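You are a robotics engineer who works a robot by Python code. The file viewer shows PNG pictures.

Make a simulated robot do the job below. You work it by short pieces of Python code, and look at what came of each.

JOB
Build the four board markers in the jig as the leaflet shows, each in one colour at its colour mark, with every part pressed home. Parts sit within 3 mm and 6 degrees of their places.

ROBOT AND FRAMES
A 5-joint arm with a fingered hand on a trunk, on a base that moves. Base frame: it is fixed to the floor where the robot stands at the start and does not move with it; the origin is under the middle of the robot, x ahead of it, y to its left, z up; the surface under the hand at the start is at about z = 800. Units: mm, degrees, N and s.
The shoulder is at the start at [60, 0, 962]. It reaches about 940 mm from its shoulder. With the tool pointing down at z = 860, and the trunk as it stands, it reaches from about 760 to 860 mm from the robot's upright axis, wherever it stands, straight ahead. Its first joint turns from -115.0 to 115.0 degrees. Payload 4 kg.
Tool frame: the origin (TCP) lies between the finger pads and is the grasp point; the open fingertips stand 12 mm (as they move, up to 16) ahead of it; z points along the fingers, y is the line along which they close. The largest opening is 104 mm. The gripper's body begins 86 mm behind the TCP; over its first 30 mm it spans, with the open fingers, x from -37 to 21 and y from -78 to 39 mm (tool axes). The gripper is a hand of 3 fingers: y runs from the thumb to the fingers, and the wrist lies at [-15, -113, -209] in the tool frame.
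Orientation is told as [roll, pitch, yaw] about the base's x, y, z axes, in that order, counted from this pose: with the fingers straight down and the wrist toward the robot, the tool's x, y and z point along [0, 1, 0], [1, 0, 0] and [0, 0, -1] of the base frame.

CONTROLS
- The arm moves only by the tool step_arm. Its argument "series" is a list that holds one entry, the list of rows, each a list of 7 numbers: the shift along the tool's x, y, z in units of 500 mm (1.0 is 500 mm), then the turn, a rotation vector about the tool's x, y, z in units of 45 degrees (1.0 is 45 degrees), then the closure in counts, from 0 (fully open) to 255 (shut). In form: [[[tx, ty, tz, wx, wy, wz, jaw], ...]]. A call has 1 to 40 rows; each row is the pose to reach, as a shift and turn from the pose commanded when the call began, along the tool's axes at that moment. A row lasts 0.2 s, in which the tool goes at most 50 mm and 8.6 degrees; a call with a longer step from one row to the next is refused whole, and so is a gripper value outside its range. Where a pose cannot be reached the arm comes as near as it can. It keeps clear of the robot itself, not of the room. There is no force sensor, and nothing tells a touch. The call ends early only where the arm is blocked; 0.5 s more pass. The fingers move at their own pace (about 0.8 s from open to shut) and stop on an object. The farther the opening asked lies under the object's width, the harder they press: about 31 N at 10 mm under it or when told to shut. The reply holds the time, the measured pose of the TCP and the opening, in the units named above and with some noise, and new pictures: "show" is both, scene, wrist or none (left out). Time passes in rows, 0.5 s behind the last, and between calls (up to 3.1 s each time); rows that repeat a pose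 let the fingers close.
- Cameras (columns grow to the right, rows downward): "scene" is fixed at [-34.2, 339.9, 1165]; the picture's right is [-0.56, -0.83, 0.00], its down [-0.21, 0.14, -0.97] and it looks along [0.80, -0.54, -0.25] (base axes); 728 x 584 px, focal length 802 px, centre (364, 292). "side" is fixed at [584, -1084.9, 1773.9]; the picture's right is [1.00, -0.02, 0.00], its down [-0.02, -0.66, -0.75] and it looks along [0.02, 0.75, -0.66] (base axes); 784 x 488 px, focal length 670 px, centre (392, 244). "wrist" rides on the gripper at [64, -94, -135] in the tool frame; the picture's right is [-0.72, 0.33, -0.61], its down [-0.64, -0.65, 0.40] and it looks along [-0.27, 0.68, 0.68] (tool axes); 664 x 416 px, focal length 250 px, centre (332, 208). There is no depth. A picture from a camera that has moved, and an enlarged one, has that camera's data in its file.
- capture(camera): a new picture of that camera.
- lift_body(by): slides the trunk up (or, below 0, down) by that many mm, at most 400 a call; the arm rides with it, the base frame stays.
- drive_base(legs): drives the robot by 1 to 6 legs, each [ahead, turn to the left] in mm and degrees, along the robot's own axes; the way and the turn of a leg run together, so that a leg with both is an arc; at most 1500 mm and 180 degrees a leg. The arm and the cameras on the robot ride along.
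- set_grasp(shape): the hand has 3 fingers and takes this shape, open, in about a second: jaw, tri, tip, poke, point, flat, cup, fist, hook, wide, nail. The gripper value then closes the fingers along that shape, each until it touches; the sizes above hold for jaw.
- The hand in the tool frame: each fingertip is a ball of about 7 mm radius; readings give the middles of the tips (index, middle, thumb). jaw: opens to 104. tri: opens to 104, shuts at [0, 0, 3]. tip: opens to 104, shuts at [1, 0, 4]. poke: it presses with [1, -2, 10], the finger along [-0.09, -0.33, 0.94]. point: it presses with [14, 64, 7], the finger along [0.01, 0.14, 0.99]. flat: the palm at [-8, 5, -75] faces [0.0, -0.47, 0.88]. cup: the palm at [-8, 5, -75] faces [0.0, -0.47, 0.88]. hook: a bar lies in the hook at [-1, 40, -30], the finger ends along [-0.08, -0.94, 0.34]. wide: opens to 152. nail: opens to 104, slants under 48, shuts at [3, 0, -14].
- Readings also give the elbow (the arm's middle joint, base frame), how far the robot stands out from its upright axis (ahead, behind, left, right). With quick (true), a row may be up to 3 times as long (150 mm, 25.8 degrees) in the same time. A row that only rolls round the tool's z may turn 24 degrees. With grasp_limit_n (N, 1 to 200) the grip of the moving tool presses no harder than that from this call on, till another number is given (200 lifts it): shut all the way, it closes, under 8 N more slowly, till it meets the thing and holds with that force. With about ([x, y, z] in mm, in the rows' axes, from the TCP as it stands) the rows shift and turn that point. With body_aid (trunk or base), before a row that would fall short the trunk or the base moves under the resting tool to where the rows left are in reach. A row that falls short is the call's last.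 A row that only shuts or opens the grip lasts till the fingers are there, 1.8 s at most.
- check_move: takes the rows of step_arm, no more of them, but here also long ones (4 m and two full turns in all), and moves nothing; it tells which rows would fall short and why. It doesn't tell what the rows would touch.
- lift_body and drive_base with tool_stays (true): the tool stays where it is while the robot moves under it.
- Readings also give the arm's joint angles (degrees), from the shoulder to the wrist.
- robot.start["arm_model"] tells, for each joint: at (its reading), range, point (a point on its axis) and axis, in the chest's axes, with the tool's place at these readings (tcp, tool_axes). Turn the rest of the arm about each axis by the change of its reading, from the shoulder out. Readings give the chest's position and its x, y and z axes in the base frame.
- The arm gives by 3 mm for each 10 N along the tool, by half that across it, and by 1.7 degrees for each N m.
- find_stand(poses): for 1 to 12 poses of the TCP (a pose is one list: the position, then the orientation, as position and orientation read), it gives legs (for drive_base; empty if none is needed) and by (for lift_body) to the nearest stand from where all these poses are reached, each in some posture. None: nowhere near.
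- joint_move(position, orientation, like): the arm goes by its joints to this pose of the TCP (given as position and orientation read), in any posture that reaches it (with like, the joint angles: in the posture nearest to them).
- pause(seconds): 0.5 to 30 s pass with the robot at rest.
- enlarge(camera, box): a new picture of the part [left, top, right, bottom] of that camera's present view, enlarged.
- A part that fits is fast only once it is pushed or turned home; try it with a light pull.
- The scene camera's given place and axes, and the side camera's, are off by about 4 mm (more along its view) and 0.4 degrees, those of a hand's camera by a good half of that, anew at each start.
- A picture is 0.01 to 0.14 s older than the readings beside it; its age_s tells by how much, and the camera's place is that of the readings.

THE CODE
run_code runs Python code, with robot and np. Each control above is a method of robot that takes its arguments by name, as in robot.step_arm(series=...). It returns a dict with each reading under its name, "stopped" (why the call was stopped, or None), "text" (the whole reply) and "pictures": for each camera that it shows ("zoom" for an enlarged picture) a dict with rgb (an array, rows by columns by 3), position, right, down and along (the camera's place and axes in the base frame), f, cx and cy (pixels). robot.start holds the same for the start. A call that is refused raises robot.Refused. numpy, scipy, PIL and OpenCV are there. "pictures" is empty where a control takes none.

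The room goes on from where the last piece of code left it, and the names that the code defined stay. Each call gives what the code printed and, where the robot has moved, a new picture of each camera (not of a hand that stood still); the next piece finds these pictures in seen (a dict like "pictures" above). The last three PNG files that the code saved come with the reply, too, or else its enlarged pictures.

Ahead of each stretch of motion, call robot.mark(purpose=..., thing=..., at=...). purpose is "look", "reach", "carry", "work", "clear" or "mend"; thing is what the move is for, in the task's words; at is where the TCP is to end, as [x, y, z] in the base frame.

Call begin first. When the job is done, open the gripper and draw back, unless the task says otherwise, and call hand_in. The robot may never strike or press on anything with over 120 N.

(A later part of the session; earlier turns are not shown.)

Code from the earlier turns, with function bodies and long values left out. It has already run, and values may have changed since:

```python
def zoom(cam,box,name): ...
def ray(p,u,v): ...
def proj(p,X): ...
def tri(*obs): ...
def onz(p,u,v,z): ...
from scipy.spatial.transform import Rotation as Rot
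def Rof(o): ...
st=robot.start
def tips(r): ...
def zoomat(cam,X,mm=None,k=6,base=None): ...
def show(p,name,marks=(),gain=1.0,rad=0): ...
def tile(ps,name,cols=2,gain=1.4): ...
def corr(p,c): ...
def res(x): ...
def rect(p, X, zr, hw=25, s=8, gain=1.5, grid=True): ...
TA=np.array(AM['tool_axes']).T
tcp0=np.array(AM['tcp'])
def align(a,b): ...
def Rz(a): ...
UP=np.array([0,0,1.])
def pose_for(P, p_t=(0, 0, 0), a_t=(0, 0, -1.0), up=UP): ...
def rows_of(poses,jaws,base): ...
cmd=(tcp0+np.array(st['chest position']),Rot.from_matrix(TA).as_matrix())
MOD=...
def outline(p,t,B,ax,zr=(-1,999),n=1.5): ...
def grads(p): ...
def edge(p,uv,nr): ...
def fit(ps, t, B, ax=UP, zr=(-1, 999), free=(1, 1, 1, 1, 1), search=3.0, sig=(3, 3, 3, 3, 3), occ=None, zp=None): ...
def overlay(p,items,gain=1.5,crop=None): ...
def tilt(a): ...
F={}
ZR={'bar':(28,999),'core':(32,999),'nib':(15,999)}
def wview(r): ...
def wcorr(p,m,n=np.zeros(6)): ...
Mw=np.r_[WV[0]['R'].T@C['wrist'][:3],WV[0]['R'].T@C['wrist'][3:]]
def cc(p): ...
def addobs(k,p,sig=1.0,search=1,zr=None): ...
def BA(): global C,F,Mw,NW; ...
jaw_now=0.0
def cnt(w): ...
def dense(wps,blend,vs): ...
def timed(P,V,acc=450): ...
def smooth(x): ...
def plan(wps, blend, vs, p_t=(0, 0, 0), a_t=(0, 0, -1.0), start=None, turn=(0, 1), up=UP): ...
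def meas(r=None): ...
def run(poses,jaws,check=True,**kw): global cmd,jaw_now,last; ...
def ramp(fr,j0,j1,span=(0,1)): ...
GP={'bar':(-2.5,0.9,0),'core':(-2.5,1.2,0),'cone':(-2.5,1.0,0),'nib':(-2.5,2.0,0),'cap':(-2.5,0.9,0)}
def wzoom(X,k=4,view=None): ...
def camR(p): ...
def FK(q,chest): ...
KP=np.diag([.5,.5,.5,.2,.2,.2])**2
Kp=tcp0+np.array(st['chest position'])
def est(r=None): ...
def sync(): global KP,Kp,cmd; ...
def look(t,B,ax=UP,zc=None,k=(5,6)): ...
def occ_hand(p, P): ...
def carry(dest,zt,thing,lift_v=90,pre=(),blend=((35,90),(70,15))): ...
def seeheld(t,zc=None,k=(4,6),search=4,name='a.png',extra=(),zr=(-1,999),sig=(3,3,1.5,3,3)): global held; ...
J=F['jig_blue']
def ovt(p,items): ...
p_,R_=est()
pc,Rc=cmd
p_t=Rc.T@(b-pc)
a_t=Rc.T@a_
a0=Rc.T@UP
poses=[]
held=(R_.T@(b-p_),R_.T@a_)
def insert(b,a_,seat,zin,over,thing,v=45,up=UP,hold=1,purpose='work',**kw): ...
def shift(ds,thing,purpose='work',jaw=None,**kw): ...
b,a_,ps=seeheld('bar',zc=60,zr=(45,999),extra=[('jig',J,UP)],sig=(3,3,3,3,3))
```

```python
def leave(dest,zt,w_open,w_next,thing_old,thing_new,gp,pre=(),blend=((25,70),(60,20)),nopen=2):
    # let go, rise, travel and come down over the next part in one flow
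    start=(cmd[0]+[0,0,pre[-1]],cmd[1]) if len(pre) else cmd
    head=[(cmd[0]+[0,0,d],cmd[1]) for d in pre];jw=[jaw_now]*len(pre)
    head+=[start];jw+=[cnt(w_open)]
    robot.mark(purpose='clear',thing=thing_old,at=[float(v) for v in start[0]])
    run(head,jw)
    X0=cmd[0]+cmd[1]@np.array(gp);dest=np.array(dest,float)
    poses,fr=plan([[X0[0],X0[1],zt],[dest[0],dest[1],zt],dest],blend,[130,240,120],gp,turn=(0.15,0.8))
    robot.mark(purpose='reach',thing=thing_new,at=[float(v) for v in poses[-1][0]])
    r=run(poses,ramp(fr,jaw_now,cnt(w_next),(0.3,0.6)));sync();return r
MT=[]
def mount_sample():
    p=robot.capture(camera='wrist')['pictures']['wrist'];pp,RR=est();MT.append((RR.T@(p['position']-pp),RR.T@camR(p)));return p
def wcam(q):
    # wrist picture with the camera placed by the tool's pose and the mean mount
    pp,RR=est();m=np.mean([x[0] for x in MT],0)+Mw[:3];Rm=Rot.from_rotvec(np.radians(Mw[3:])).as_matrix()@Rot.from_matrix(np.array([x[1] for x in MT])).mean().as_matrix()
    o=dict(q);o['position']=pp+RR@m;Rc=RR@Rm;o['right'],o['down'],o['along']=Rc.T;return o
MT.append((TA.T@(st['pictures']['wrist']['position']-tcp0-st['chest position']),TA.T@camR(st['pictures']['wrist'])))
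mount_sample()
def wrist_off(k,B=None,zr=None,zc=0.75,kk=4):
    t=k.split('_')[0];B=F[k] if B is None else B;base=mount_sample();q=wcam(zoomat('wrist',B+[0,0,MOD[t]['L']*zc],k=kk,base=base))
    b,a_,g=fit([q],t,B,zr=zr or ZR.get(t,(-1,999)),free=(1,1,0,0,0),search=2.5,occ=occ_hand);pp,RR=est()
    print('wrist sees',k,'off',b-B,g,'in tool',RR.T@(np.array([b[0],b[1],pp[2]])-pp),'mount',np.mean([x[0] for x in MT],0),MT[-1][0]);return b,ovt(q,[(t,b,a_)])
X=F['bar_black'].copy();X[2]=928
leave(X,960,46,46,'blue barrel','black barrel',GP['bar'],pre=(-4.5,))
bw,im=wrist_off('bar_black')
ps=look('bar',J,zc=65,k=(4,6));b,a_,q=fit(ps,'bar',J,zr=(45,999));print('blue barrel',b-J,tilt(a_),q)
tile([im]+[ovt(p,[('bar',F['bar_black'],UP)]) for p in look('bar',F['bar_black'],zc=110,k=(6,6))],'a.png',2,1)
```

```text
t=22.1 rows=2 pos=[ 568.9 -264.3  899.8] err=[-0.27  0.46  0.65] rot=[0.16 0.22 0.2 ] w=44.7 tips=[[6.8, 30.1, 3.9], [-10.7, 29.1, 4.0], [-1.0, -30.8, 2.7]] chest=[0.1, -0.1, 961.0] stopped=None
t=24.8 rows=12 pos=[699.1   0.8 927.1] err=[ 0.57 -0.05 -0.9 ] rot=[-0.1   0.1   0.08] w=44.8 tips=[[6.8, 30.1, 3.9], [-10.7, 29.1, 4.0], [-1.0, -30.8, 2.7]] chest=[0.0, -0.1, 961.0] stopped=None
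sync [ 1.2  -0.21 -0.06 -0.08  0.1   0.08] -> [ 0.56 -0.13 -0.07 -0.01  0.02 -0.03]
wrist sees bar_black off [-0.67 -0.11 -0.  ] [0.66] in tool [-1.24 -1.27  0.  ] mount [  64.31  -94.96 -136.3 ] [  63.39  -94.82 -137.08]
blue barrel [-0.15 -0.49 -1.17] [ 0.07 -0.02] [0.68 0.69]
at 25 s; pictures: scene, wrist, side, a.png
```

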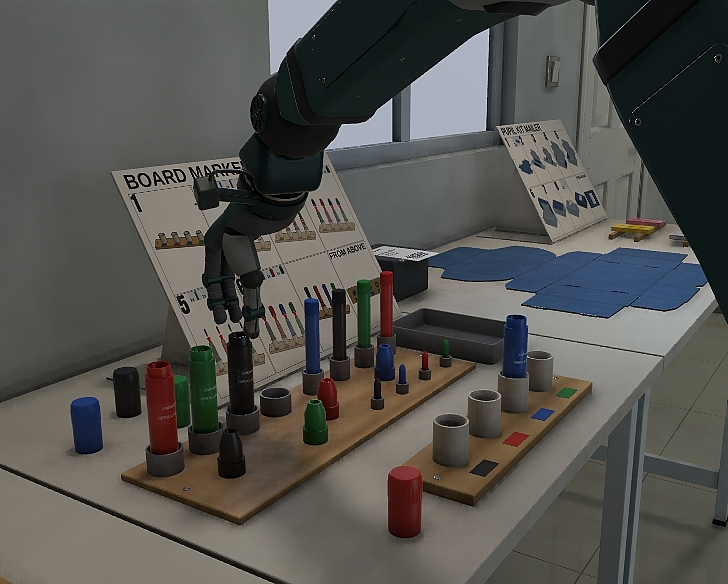

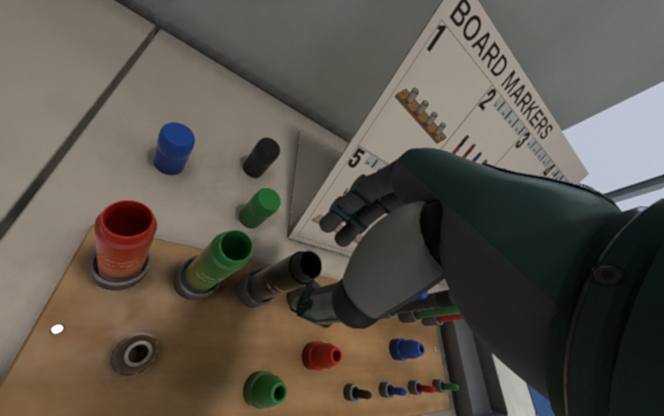

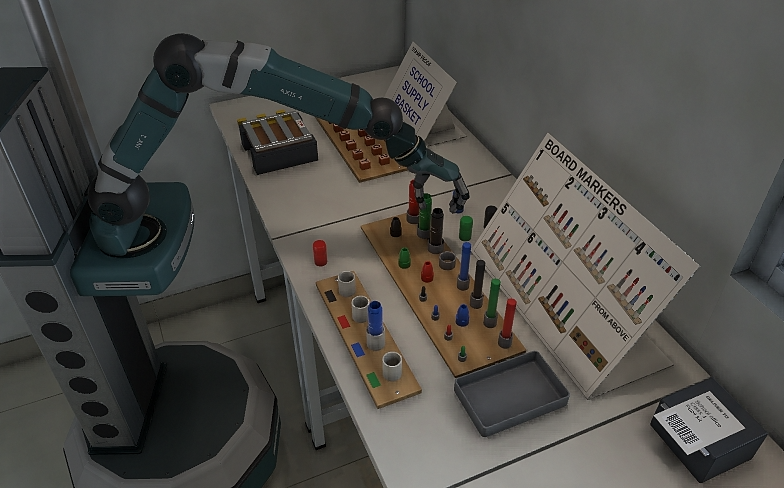

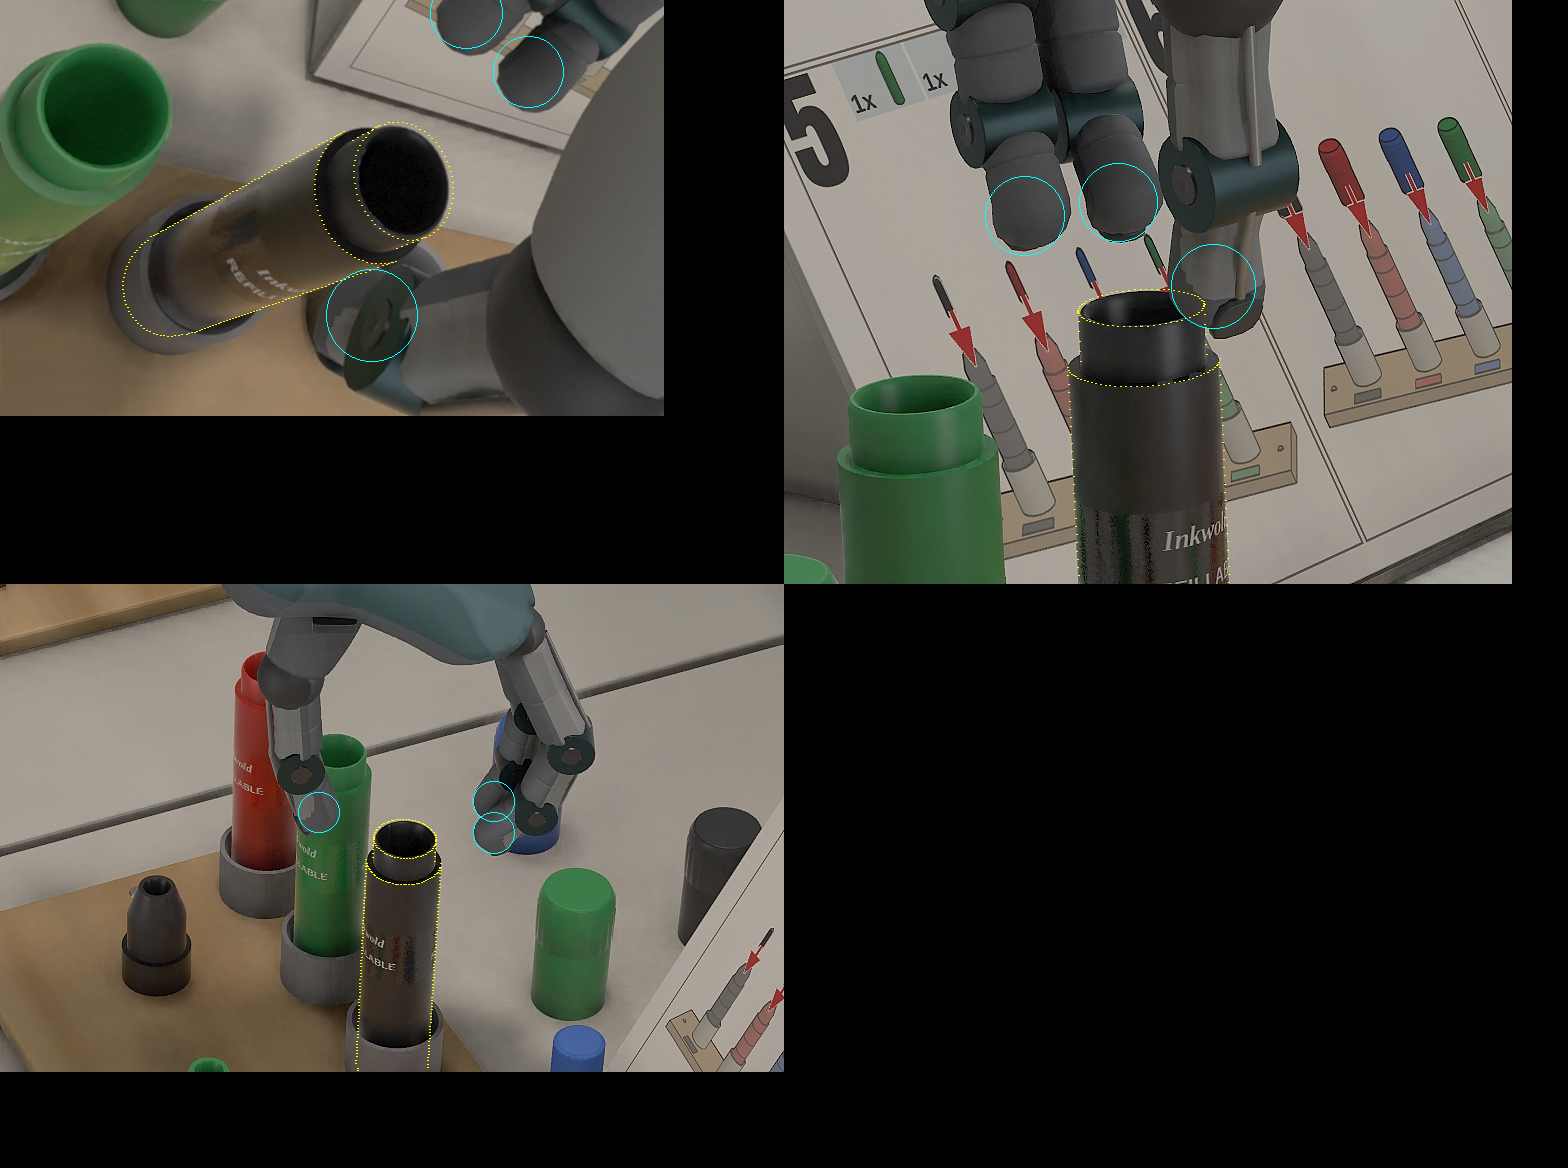

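```python
GP['bar']=(-1.5,0.2,0)
def grab(k,bw,z,w,thing,lim=14,v=80,gain=0.7):
    global held
    t=k.split('_')[0];gp=np.array(GP[t],float);pp,RR=est();X0=cmd[0]+cmd[1]@gp
    d=gain*(bw-(pp+RR@gp))+(1-gain)*(F[k]-X0);X=X0+d;X[2]=z;print('correction',d[:2])
    poses,fr=plan([[X[0],X[1],X0[2]-0.5*(X0[2]-z)],X],[5],[v,v],gp,turn=(0,0.5))
    robot.mark(purpose='reach',thing=thing,at=[float(x) for x in poses[-1][0]])
    run(poses+[poses[-1]],[jaw_now]*len(poses)+[cnt(w)],grasp_limit_n=lim)
    held=(np.array([gp[0],gp[1],z-F[k][2]]),np.array([0,0,-1.]))
def carry(dest,zt,thing,lift_v=90,blend=((35,90),(70,15)),via=()):
    X0=cmd[0]+cmd[1]@held[0];dest=np.array(dest,float)
    wps=[[X0[0],X0[1],zt]]+[list(v) for v in via]+[[dest[0],dest[1],zt],dest];bl=[blend[0]]+[60]*len(via)+[blend[1]]
    poses,fr=plan(wps,bl,[lift_v]+[230]*(1+len(via))+[100],held[0],held[1],turn=(0.2,0.8))
    robot.mark(purpose='carry',thing=thing,at=[float(v) for v in poses[-1][0]])
    r=run(poses,jaw_now);sync();return r
grab('bar_black',bw,896.5,18,'black barrel')
J=F['jig_black']
carry([J[0],J[1],862],888,'black barrel')
b,a_,ps=seeheld('bar',zc=40,extra=[('jig',J,UP)]);print('off',b-J)
```

```text
correction [-1.07  0.3 ]
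t=27.1 rows=5 pos=[698.7   0.5 896.9] err=[ 0.68 -0.52  0.4 ] rot=[ 0.01  0.3  -0.03] w=21.9 tips=[[5.6, 17.8, 3.4], [-10.7, 15.7, 3.3], [0.0, -17.3, 1.8]] chest=[0.2, -0.0, 961.0] stopped=None
t=30.0 rows=12 pos=[ 511.2 -125.4  951.9] err=[-1.27  1.95  1.02] rot=[ 0.19 -0.06 -0.13] w=21.5 tips=[[5.6, 17.8, 3.4], [-10.7, 15.7, 3.3], [0.0, -17.3, 1.8]] chest=[0.1, -0.1, 961.0] stopped=None
sync [-0.9   1.38  0.71  0.15 -0.05 -0.11] -> [-0.37  0.6   0.29  0.02  0.   -0.04]
held foot [ 512.2  -128.19  864.99] tilt [ 0.65 -0.07] q [0.7  0.73] moved in hand [ 0.82 -0.97  2.29] [0.7  0.08]
in tool [-2.17  1.28 86.59] [-0.29 -0.64] at grip [-1.74  2.21  3.01]
off [-0.01  0.65 52.43]
at 30 s; pictures: scene, wrist, side, a.png
```

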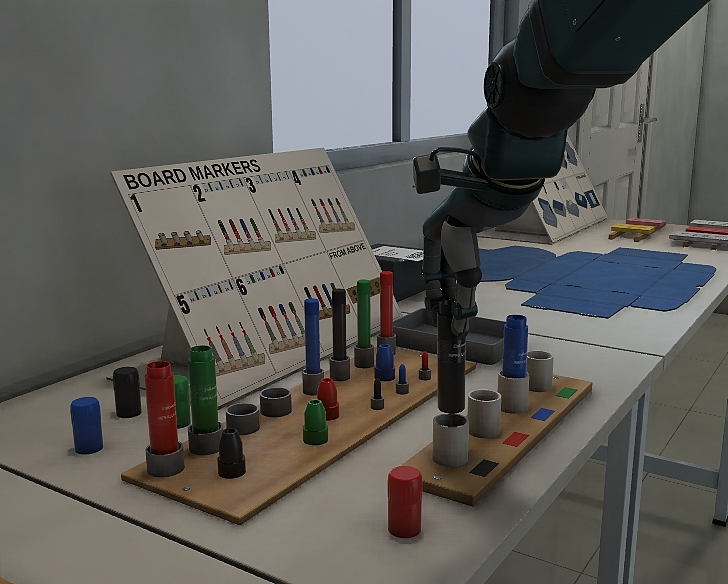

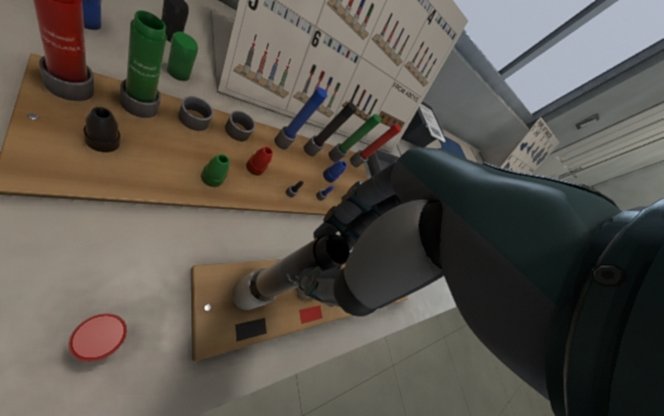

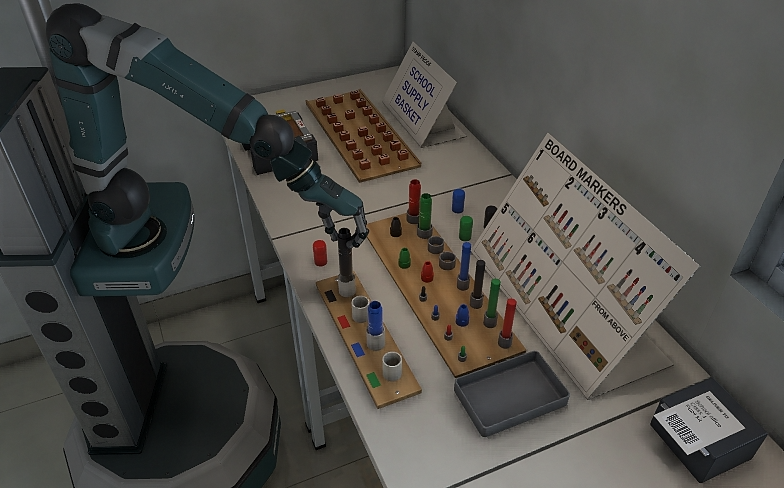

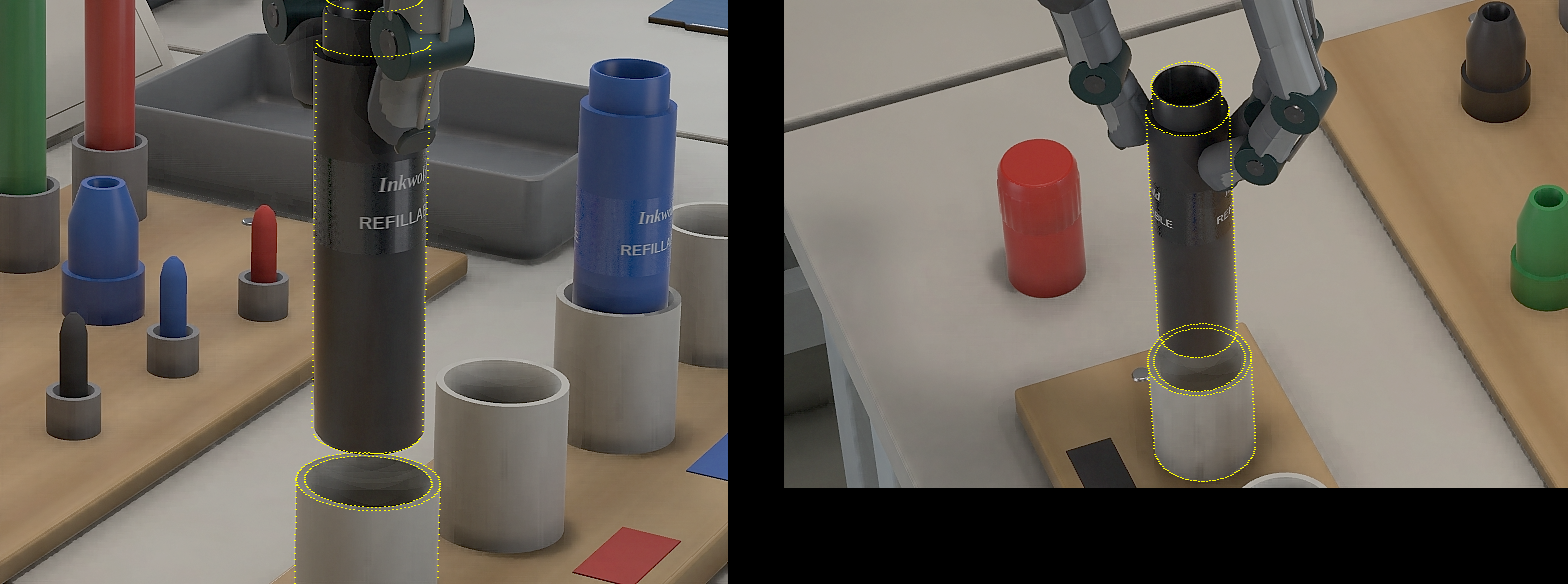

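```python
insert(b,a_,J,43,3,'black barrel',v=50,purpose='carry')
b,a_,ps=seeheld('bar',zc=65,zr=(45,999),extra=[('jig',J,UP)],sig=(3,3,3,3,3));print('off',b-J)
```

```text
t=32.1 rows=8 pos=[ 511.9 -128.9  898.5] err=[ 0.76 -1.59  2.76] rot=[-0.17 -0.02  0.13] w=21.6 tips=[[5.6, 17.8, 3.4], [-10.7, 15.7, 3.3], [0.0, -17.3, 1.8]] chest=[-0.2, -0.0, 961.2] stopped=None
held foot [ 512.73 -129.3   811.58] tilt [-0.16  0.31] q [0.84 0.51] moved in hand [-0.36  1.99 -0.1 ] [-0.24  0.03]
in tool [-0.38  0.32 86.67] [-0.24 -0.4 ] at grip [-0.02  0.91  3.  ]
off [ 0.52 -0.46 -0.98]
at 32 s; pictures: scene, wrist, side, a.png
```

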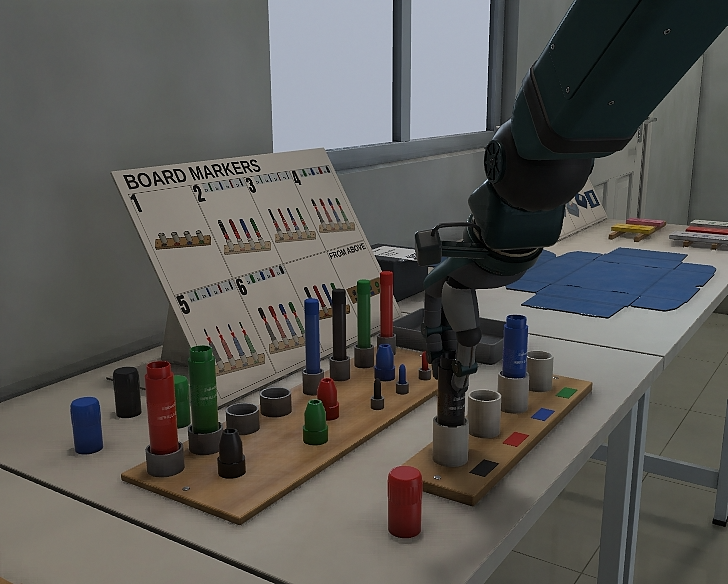

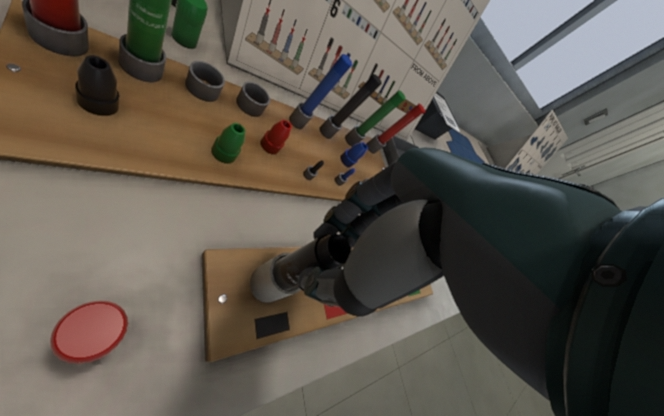

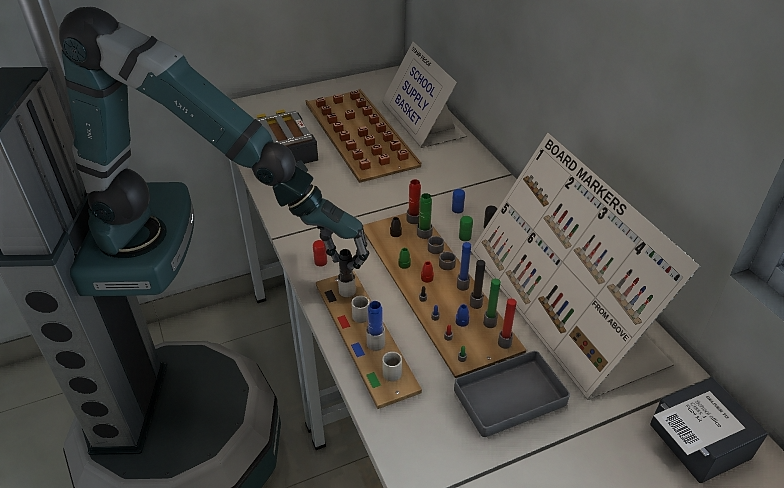

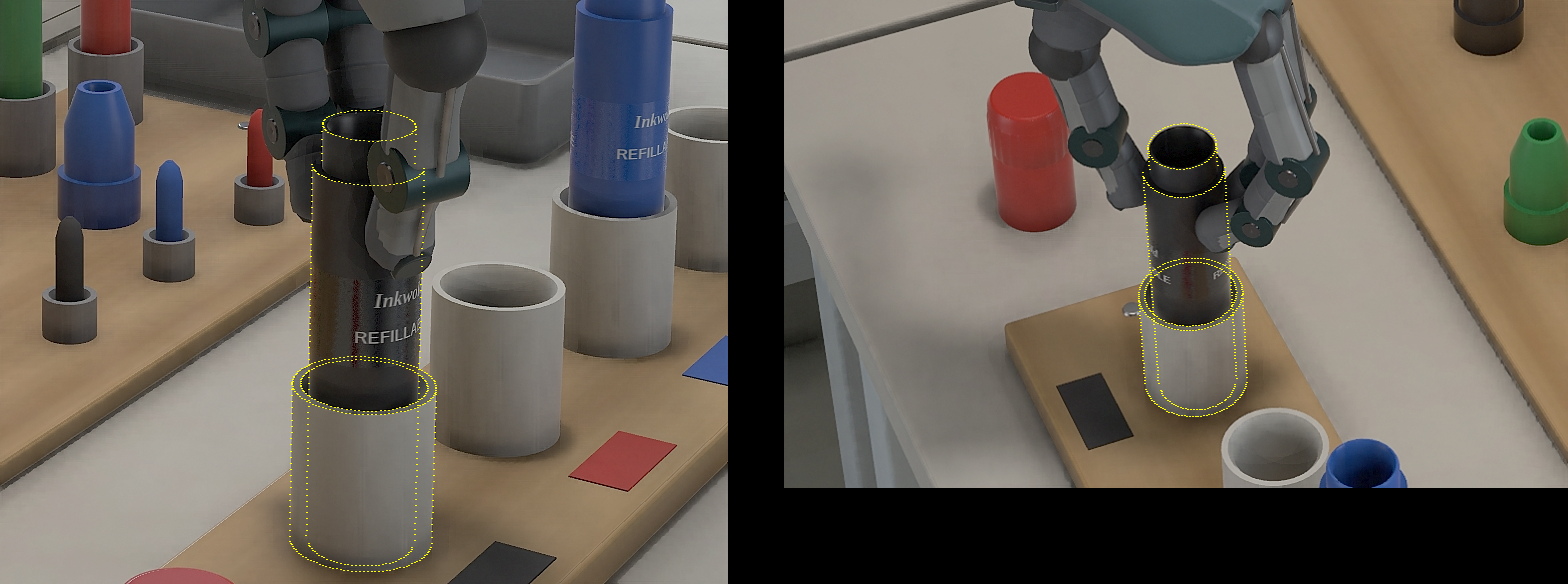

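```python
def sync():
    global KP,Kp,cmd
    d=cmd[0]-Kp;A=np.eye(6);A[:3,3:]=-np.radians(1)*np.array([[0,-d[2],d[1]],[d[2],0,-d[0]],[-d[1],d[0],0]])
    KP=A@KP@A.T+np.diag([.2,.2,.2,.02,.02,.02])**2;p,R=est()
    y=np.r_[p-cmd[0],np.degrees(Rot.from_matrix(R@cmd[1].T).as_rotvec())];K=KP@np.linalg.inv(KP+np.diag([.9,.9,.8,.18,.18,.18])**2);x=K@y;KP=(np.eye(6)-K)@KP
    cmd=(cmd[0]+x[:3],Rot.from_rotvec(np.radians(x[3:])).as_matrix()@cmd[1]);Kp=cmd[0].copy();print('sync',y,'->',x)
X=F['bar_green'].copy();X[2]=928
leave(X,958,46,46,'black barrel','green barrel',GP['bar'])
bw,im=wrist_off('bar_green')
tile([im]+[ovt(p,[('bar',F['bar_green'],UP)]) for p in look('bar',F['bar_green'],zc=110,k=(6,6))[:1]],'a.png',2,1)
```

```text
t=33.3 rows=1 pos=[ 510.5 -128.5  896.4] err=[-0.64 -1.19  0.66] rot=[-0.14  0.07  0.13] w=44.1 tips=[[6.1, 29.1, 3.7], [-11.0, 29.0, 4.1], [-0.8, -31.2, 3.2]] chest=[0.1, -0.1, 961.0] stopped=None
t=35.8 rows=11 pos=[680.2  52.6 926.9] err=[ 2.38  0.84 -1.1 ] rot=[ 0.08  0.31 -0.09] w=44.2 tips=[[6.1, 29.1, 3.7], [-10.8, 30.0, 3.9], [-0.8, -31.2, 3.2]] chest=[0.2, -0.0, 961.0] stopped=None
sync [ 2.8   0.64 -0.99  0.09  0.25 -0.12] -> [ 0.5   0.03 -0.23  0.    0.04 -0.04]
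wrist sees bar_green off [ 0.02 -0.57 -0.  ] [0.68] in tool [-2.55 -2.64  0.01] mount [  64.17  -94.96 -136.29] [  63.75  -94.95 -136.26]
at 36 s; pictures: scene, wrist, side, a.png
```

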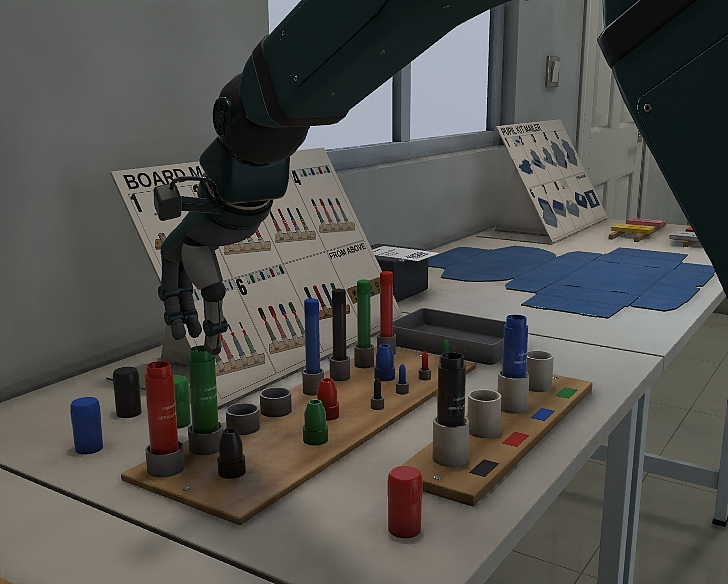

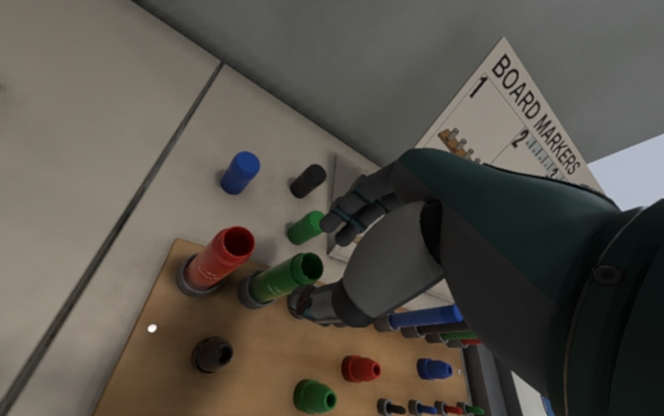

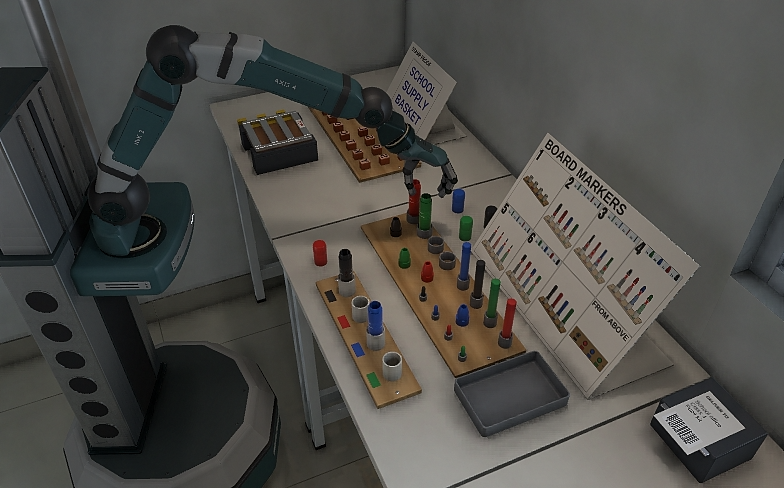

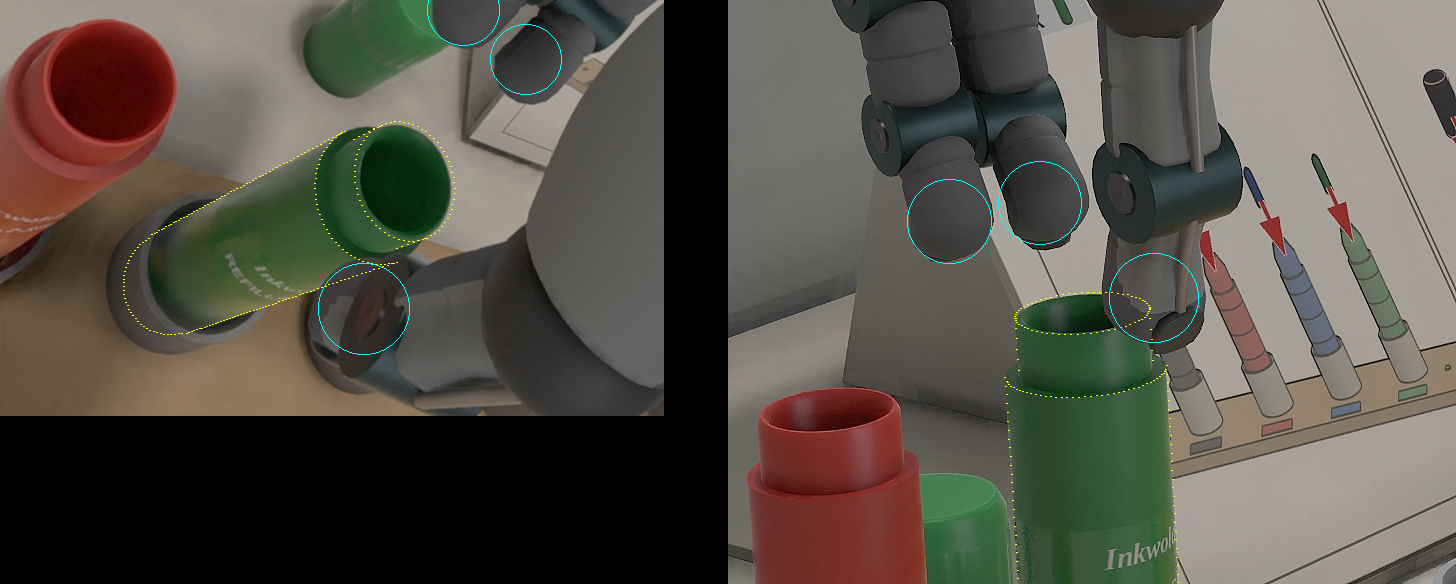

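```python
grab('bar_green',bw,896.5,18,'green barrel',gain=0.6)
J=F['jig_green']
carry([J[0],J[1],861],888,'green barrel',via=[(632,-250,888)],blend=((35,90),(40,15)))
b,a_,ps=seeheld('bar',zc=45,extra=[('jig',J,UP)]);print('off',b-J)
```

```text
correction [-1.87 -0.74]
t=37.8 rows=5 pos=[678.3  51.  897.7] err=[ 1.84 -0.05  1.2 ] rot=[ 0.09  0.21 -0.13] w=23.1 tips=[[6.4, 18.2, 4.4], [-11.1, 17.4, 2.5], [-0.1, -15.8, 1.6]] chest=[0.2, -0.0, 961.0] stopped=None
t=41.5 rows=16 pos=[ 599.2 -336.3  950.4] err=[ 0.3  -0.94  0.53] rot=[0.05 0.08 0.06] w=20.7 tips=[[6.3, 17.4, 3.7], [-11.2, 17.0, 3.3], [1.2, -17.1, 2.5]] chest=[0.1, -0.1, 961.0] stopped=None
sync [ 0.39 -0.95 -0.25  0.    0.12  0.09] -> [ 0.12 -0.16 -0.07  0.01  0.01  0.01]
held foot [ 597.89 -337.    861.19] tilt [ 1.24 -1.81] q [0.65 0.79] moved in hand [-0.57  0.68  0.44] [ 1.12 -1.81]
in tool [-1.24 -0.65 88.44] [ 0.89 -1.93] at grip [-2.58  2.23  3.06]
off [-0.36 -0.27 48.64]
at 41 s; pictures: scene, wrist, side, a.png
```

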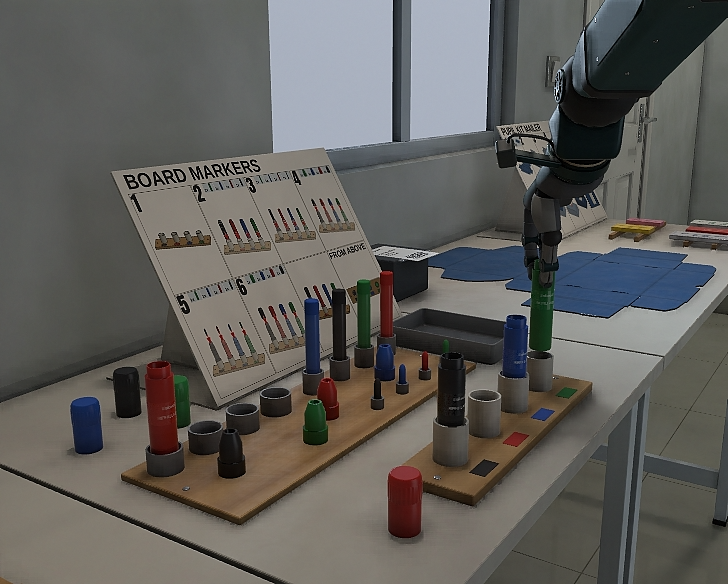

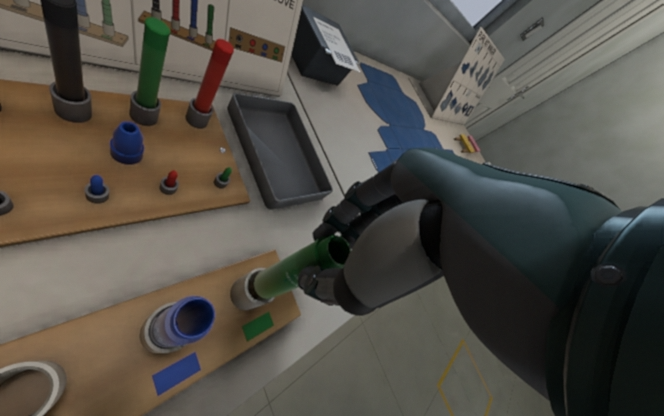

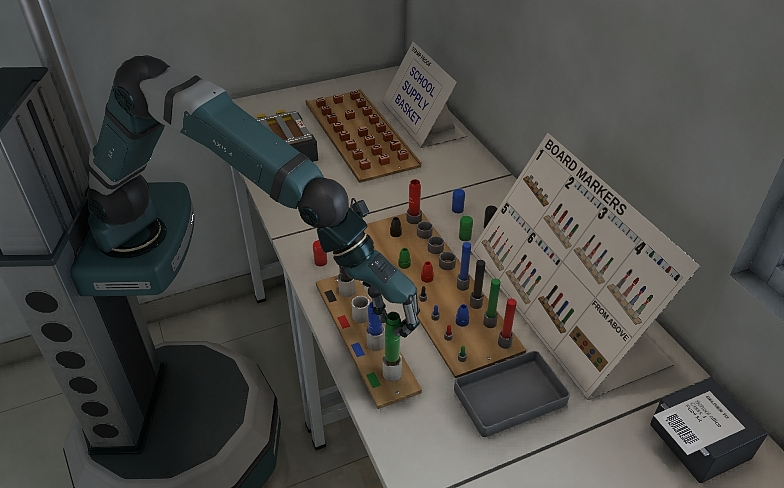

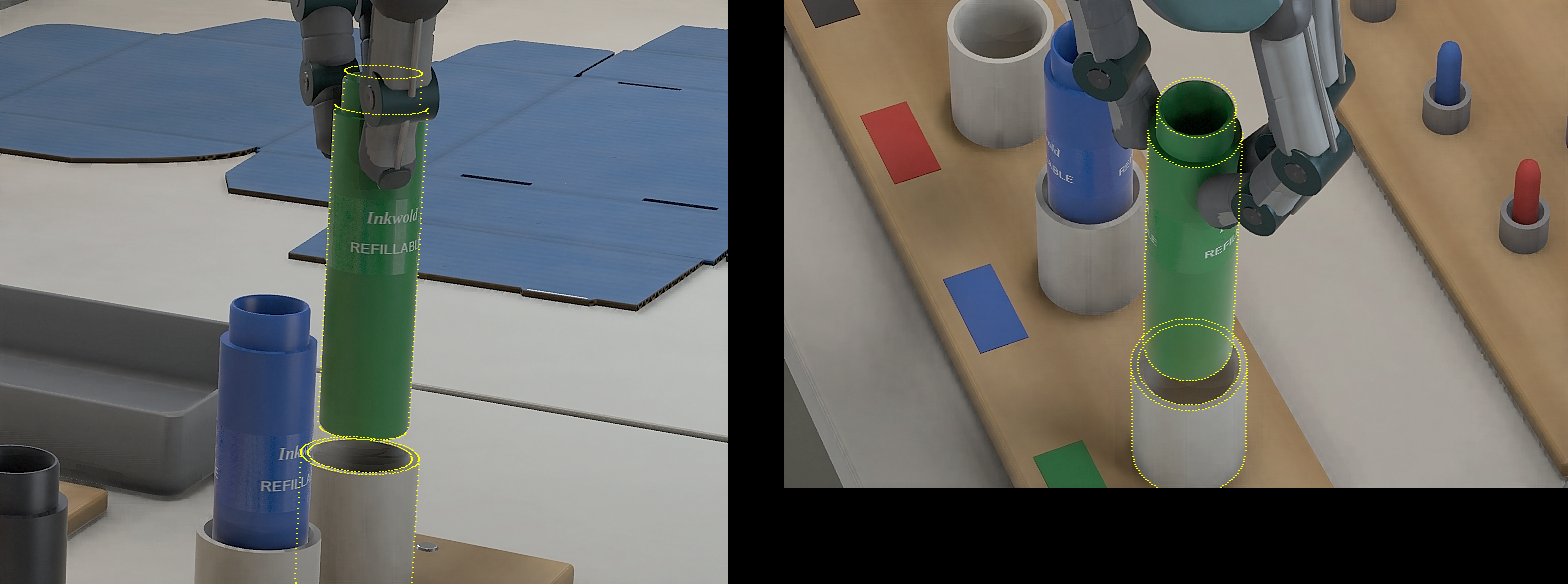

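```python
insert(b,a_,J,42,3,'green barrel',v=50,purpose='carry')
b,a_,ps=seeheld('bar',zc=65,zr=(45,999),extra=[('jig',J,UP)],sig=(3,3,3,3,3));print('off',b-J)
```

```text
t=43.4 rows=7 pos=[ 597.8 -333.   901.1] err=[ 0.44 -0.52  3.02] rot=[ 0.04 -0.01  0.09] w=21.8 tips=[[6.3, 17.4, 3.7], [-10.9, 17.2, 2.5], [-0.1, -16.3, 2.3]] chest=[-0.1, -0.0, 961.1] stopped=None
held foot [ 598.42 -337.56  811.58] tilt [0.05 1.37] q [0.82 0.73] moved in hand [-0.47 -1.34 -0.39] [0.19 1.38]
in tool [-2.62 -0.35 88.85] [-0.38 -1.36] at grip [-2.05  1.69  3.03]
off [ 0.18 -0.83 -0.97]
at 43 s; pictures: scene, wrist, side, a.png
```

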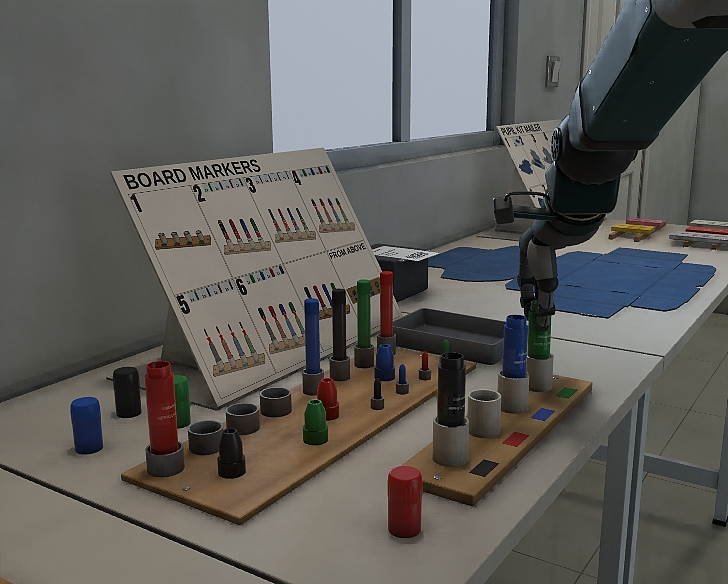

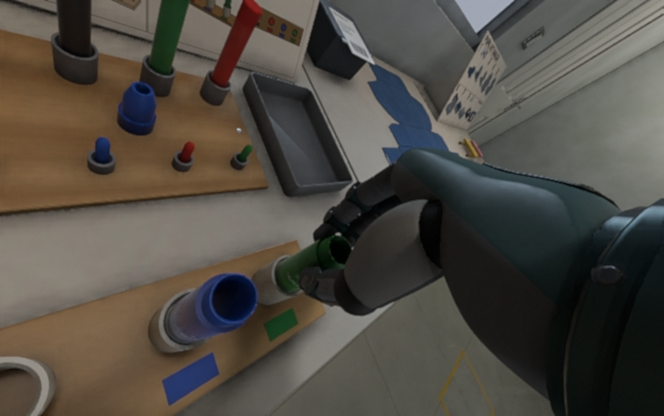

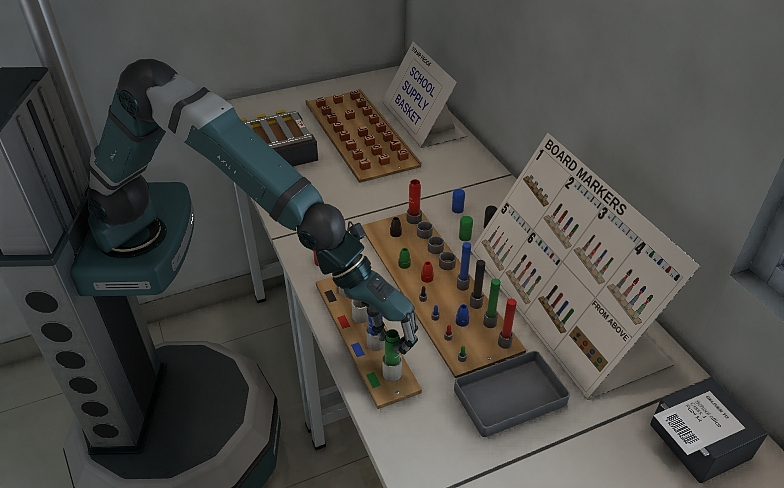

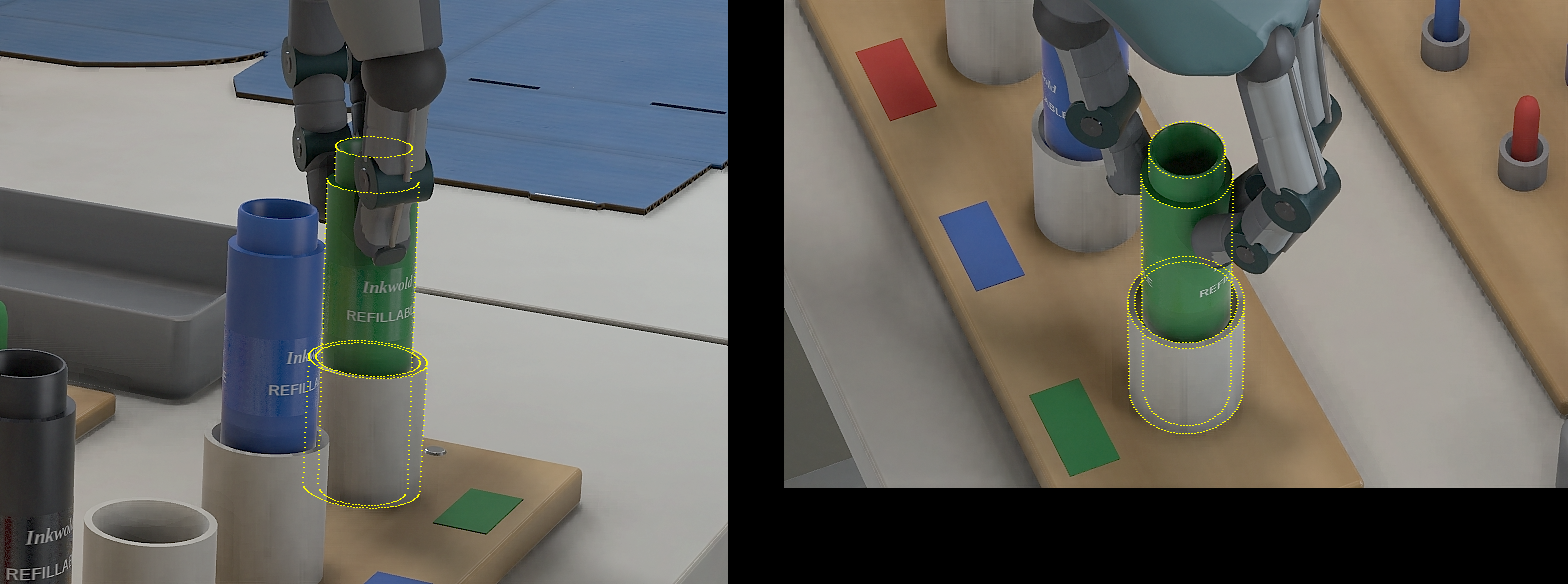

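```python
X=F['bar_red'].copy();X[2]=928
leave(X,966,44,46,'green barrel','red barrel',GP['bar'],blend=((28,70),(70,22)))
bw,im=wrist_off('bar_red')
tile([im]+[ovt(p,[('bar',F['bar_red'],UP)]) for p in look('bar',F['bar_red'],zc=110,k=(6,6))[:1]],'a.png',2,1)
```

```text
t=44.6 rows=1 pos=[ 598.8 -332.4  898.4] err=[1.44 0.08 0.32] rot=[ 0.12 -0.06  0.09] w=44.2 tips=[[6.2, 29.1, 5.0], [-11.8, 28.6, 3.8], [-0.6, -30.2, 2.8]] chest=[0.1, -0.1, 961.0] stopped=None
t=48.2 rows=16 pos=[656.7 101.2 927.5] err=[-0.07 -1.4  -0.5 ] rot=[-0.13  0.18 -0.12] w=46.0 tips=[[6.5, 29.8, 3.4], [-10.0, 30.1, 2.9], [0.0, -30.2, 2.5]] chest=[0.2, -0.0, 961.0] stopped=None
sync [ 0.32 -1.86 -0.45 -0.11  0.19 -0.13] -> [ 0.13 -0.35 -0.17 -0.02  0.02 -0.02]
wrist sees bar_red off [-0.45  0.06 -0.  ] [0.66] in tool [ 0.52 -0.28  0.  ] mount [  64.29  -94.8  -136.45] [  64.79  -94.17 -137.11]
at 48 s; pictures: scene, wrist, side, a.png
```

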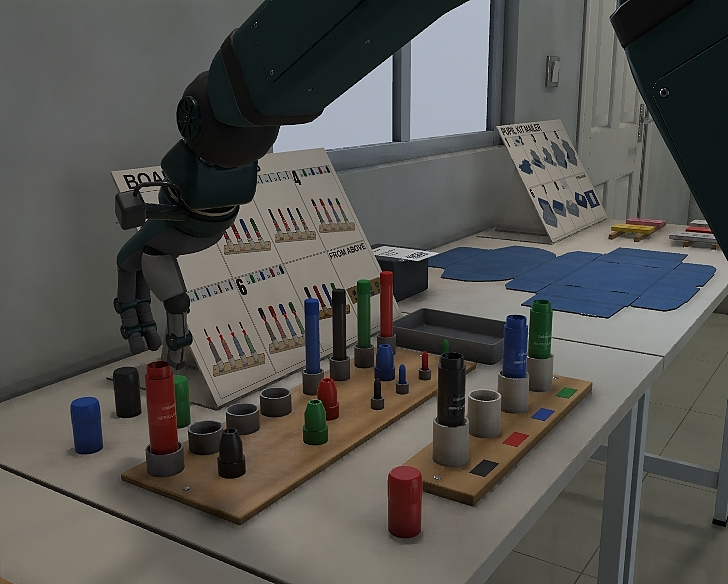

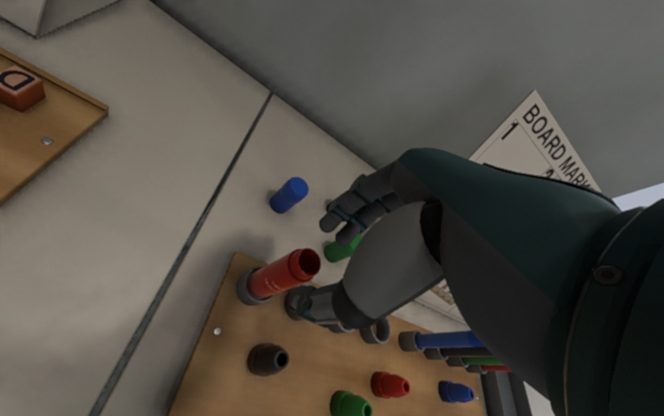

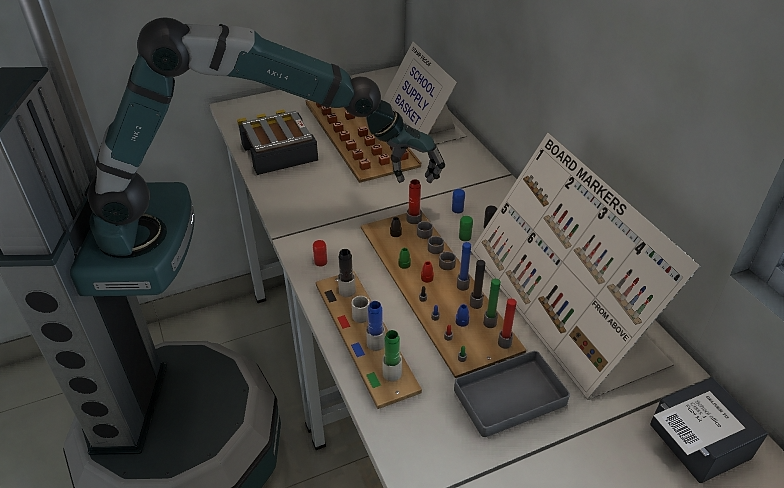

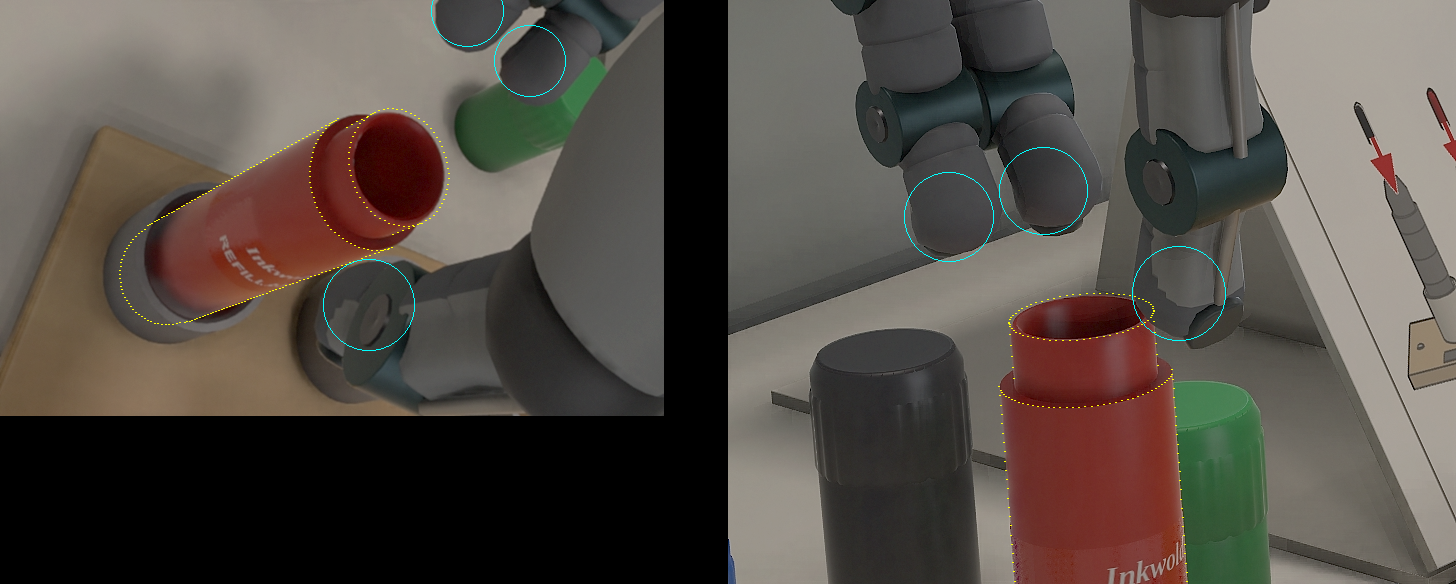

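```python
grab('bar_red',bw,896.5,18,'red barrel',gain=0.6)
J=F['jig_red']
carry([J[0],J[1],861],886,'red barrel',via=[(590,-140,886)],blend=((35,90),(40,15)))
b,a_,ps=seeheld('bar',zc=45,extra=[('jig',J,UP)]);print('off',b-J)
```

```text
correction [-0.51  1.3 ]
t=50.6 rows=5 pos=[655.  103.3 898.9] err=[-1.39 -0.24  2.4 ] rot=[-0.03  0.2  -0.22] w=19.5 tips=[[5.5, 16.3, 4.4], [-10.6, 17.1, 4.6], [-0.6, -18.2, 3.4]] chest=[0.1, -0.0, 961.0] stopped=None
t=53.9 rows=14 pos=[ 544.  -195.8  951.4] err=[2.56 0.94 1.53] rot=[-0.08 -0.18  0.1 ] w=18.3 tips=[[5.5, 16.3, 4.4], [-10.4, 15.8, 4.5], [-0.6, -18.2, 3.4]] chest=[0.2, -0.1, 961.0] stopped=None
sync [ 2.08  1.12  1.57 -0.03 -0.15  0.11] -> [ 0.42  0.19  0.36 -0.02 -0.01  0.02]
held foot [ 543.45 -196.23  863.18] tilt [-0.96 -1.66] q [0.72 0.68] moved in hand [0.11 0.89 0.61] [-0.81 -1.69]
in tool [-0.64 -0.05 88.25] [1.88 0.06] at grip [-3.43 -0.14  3.05]
off [ 2.43  1.96 50.63]
at 54 s; pictures: scene, wrist, side, a.png
```

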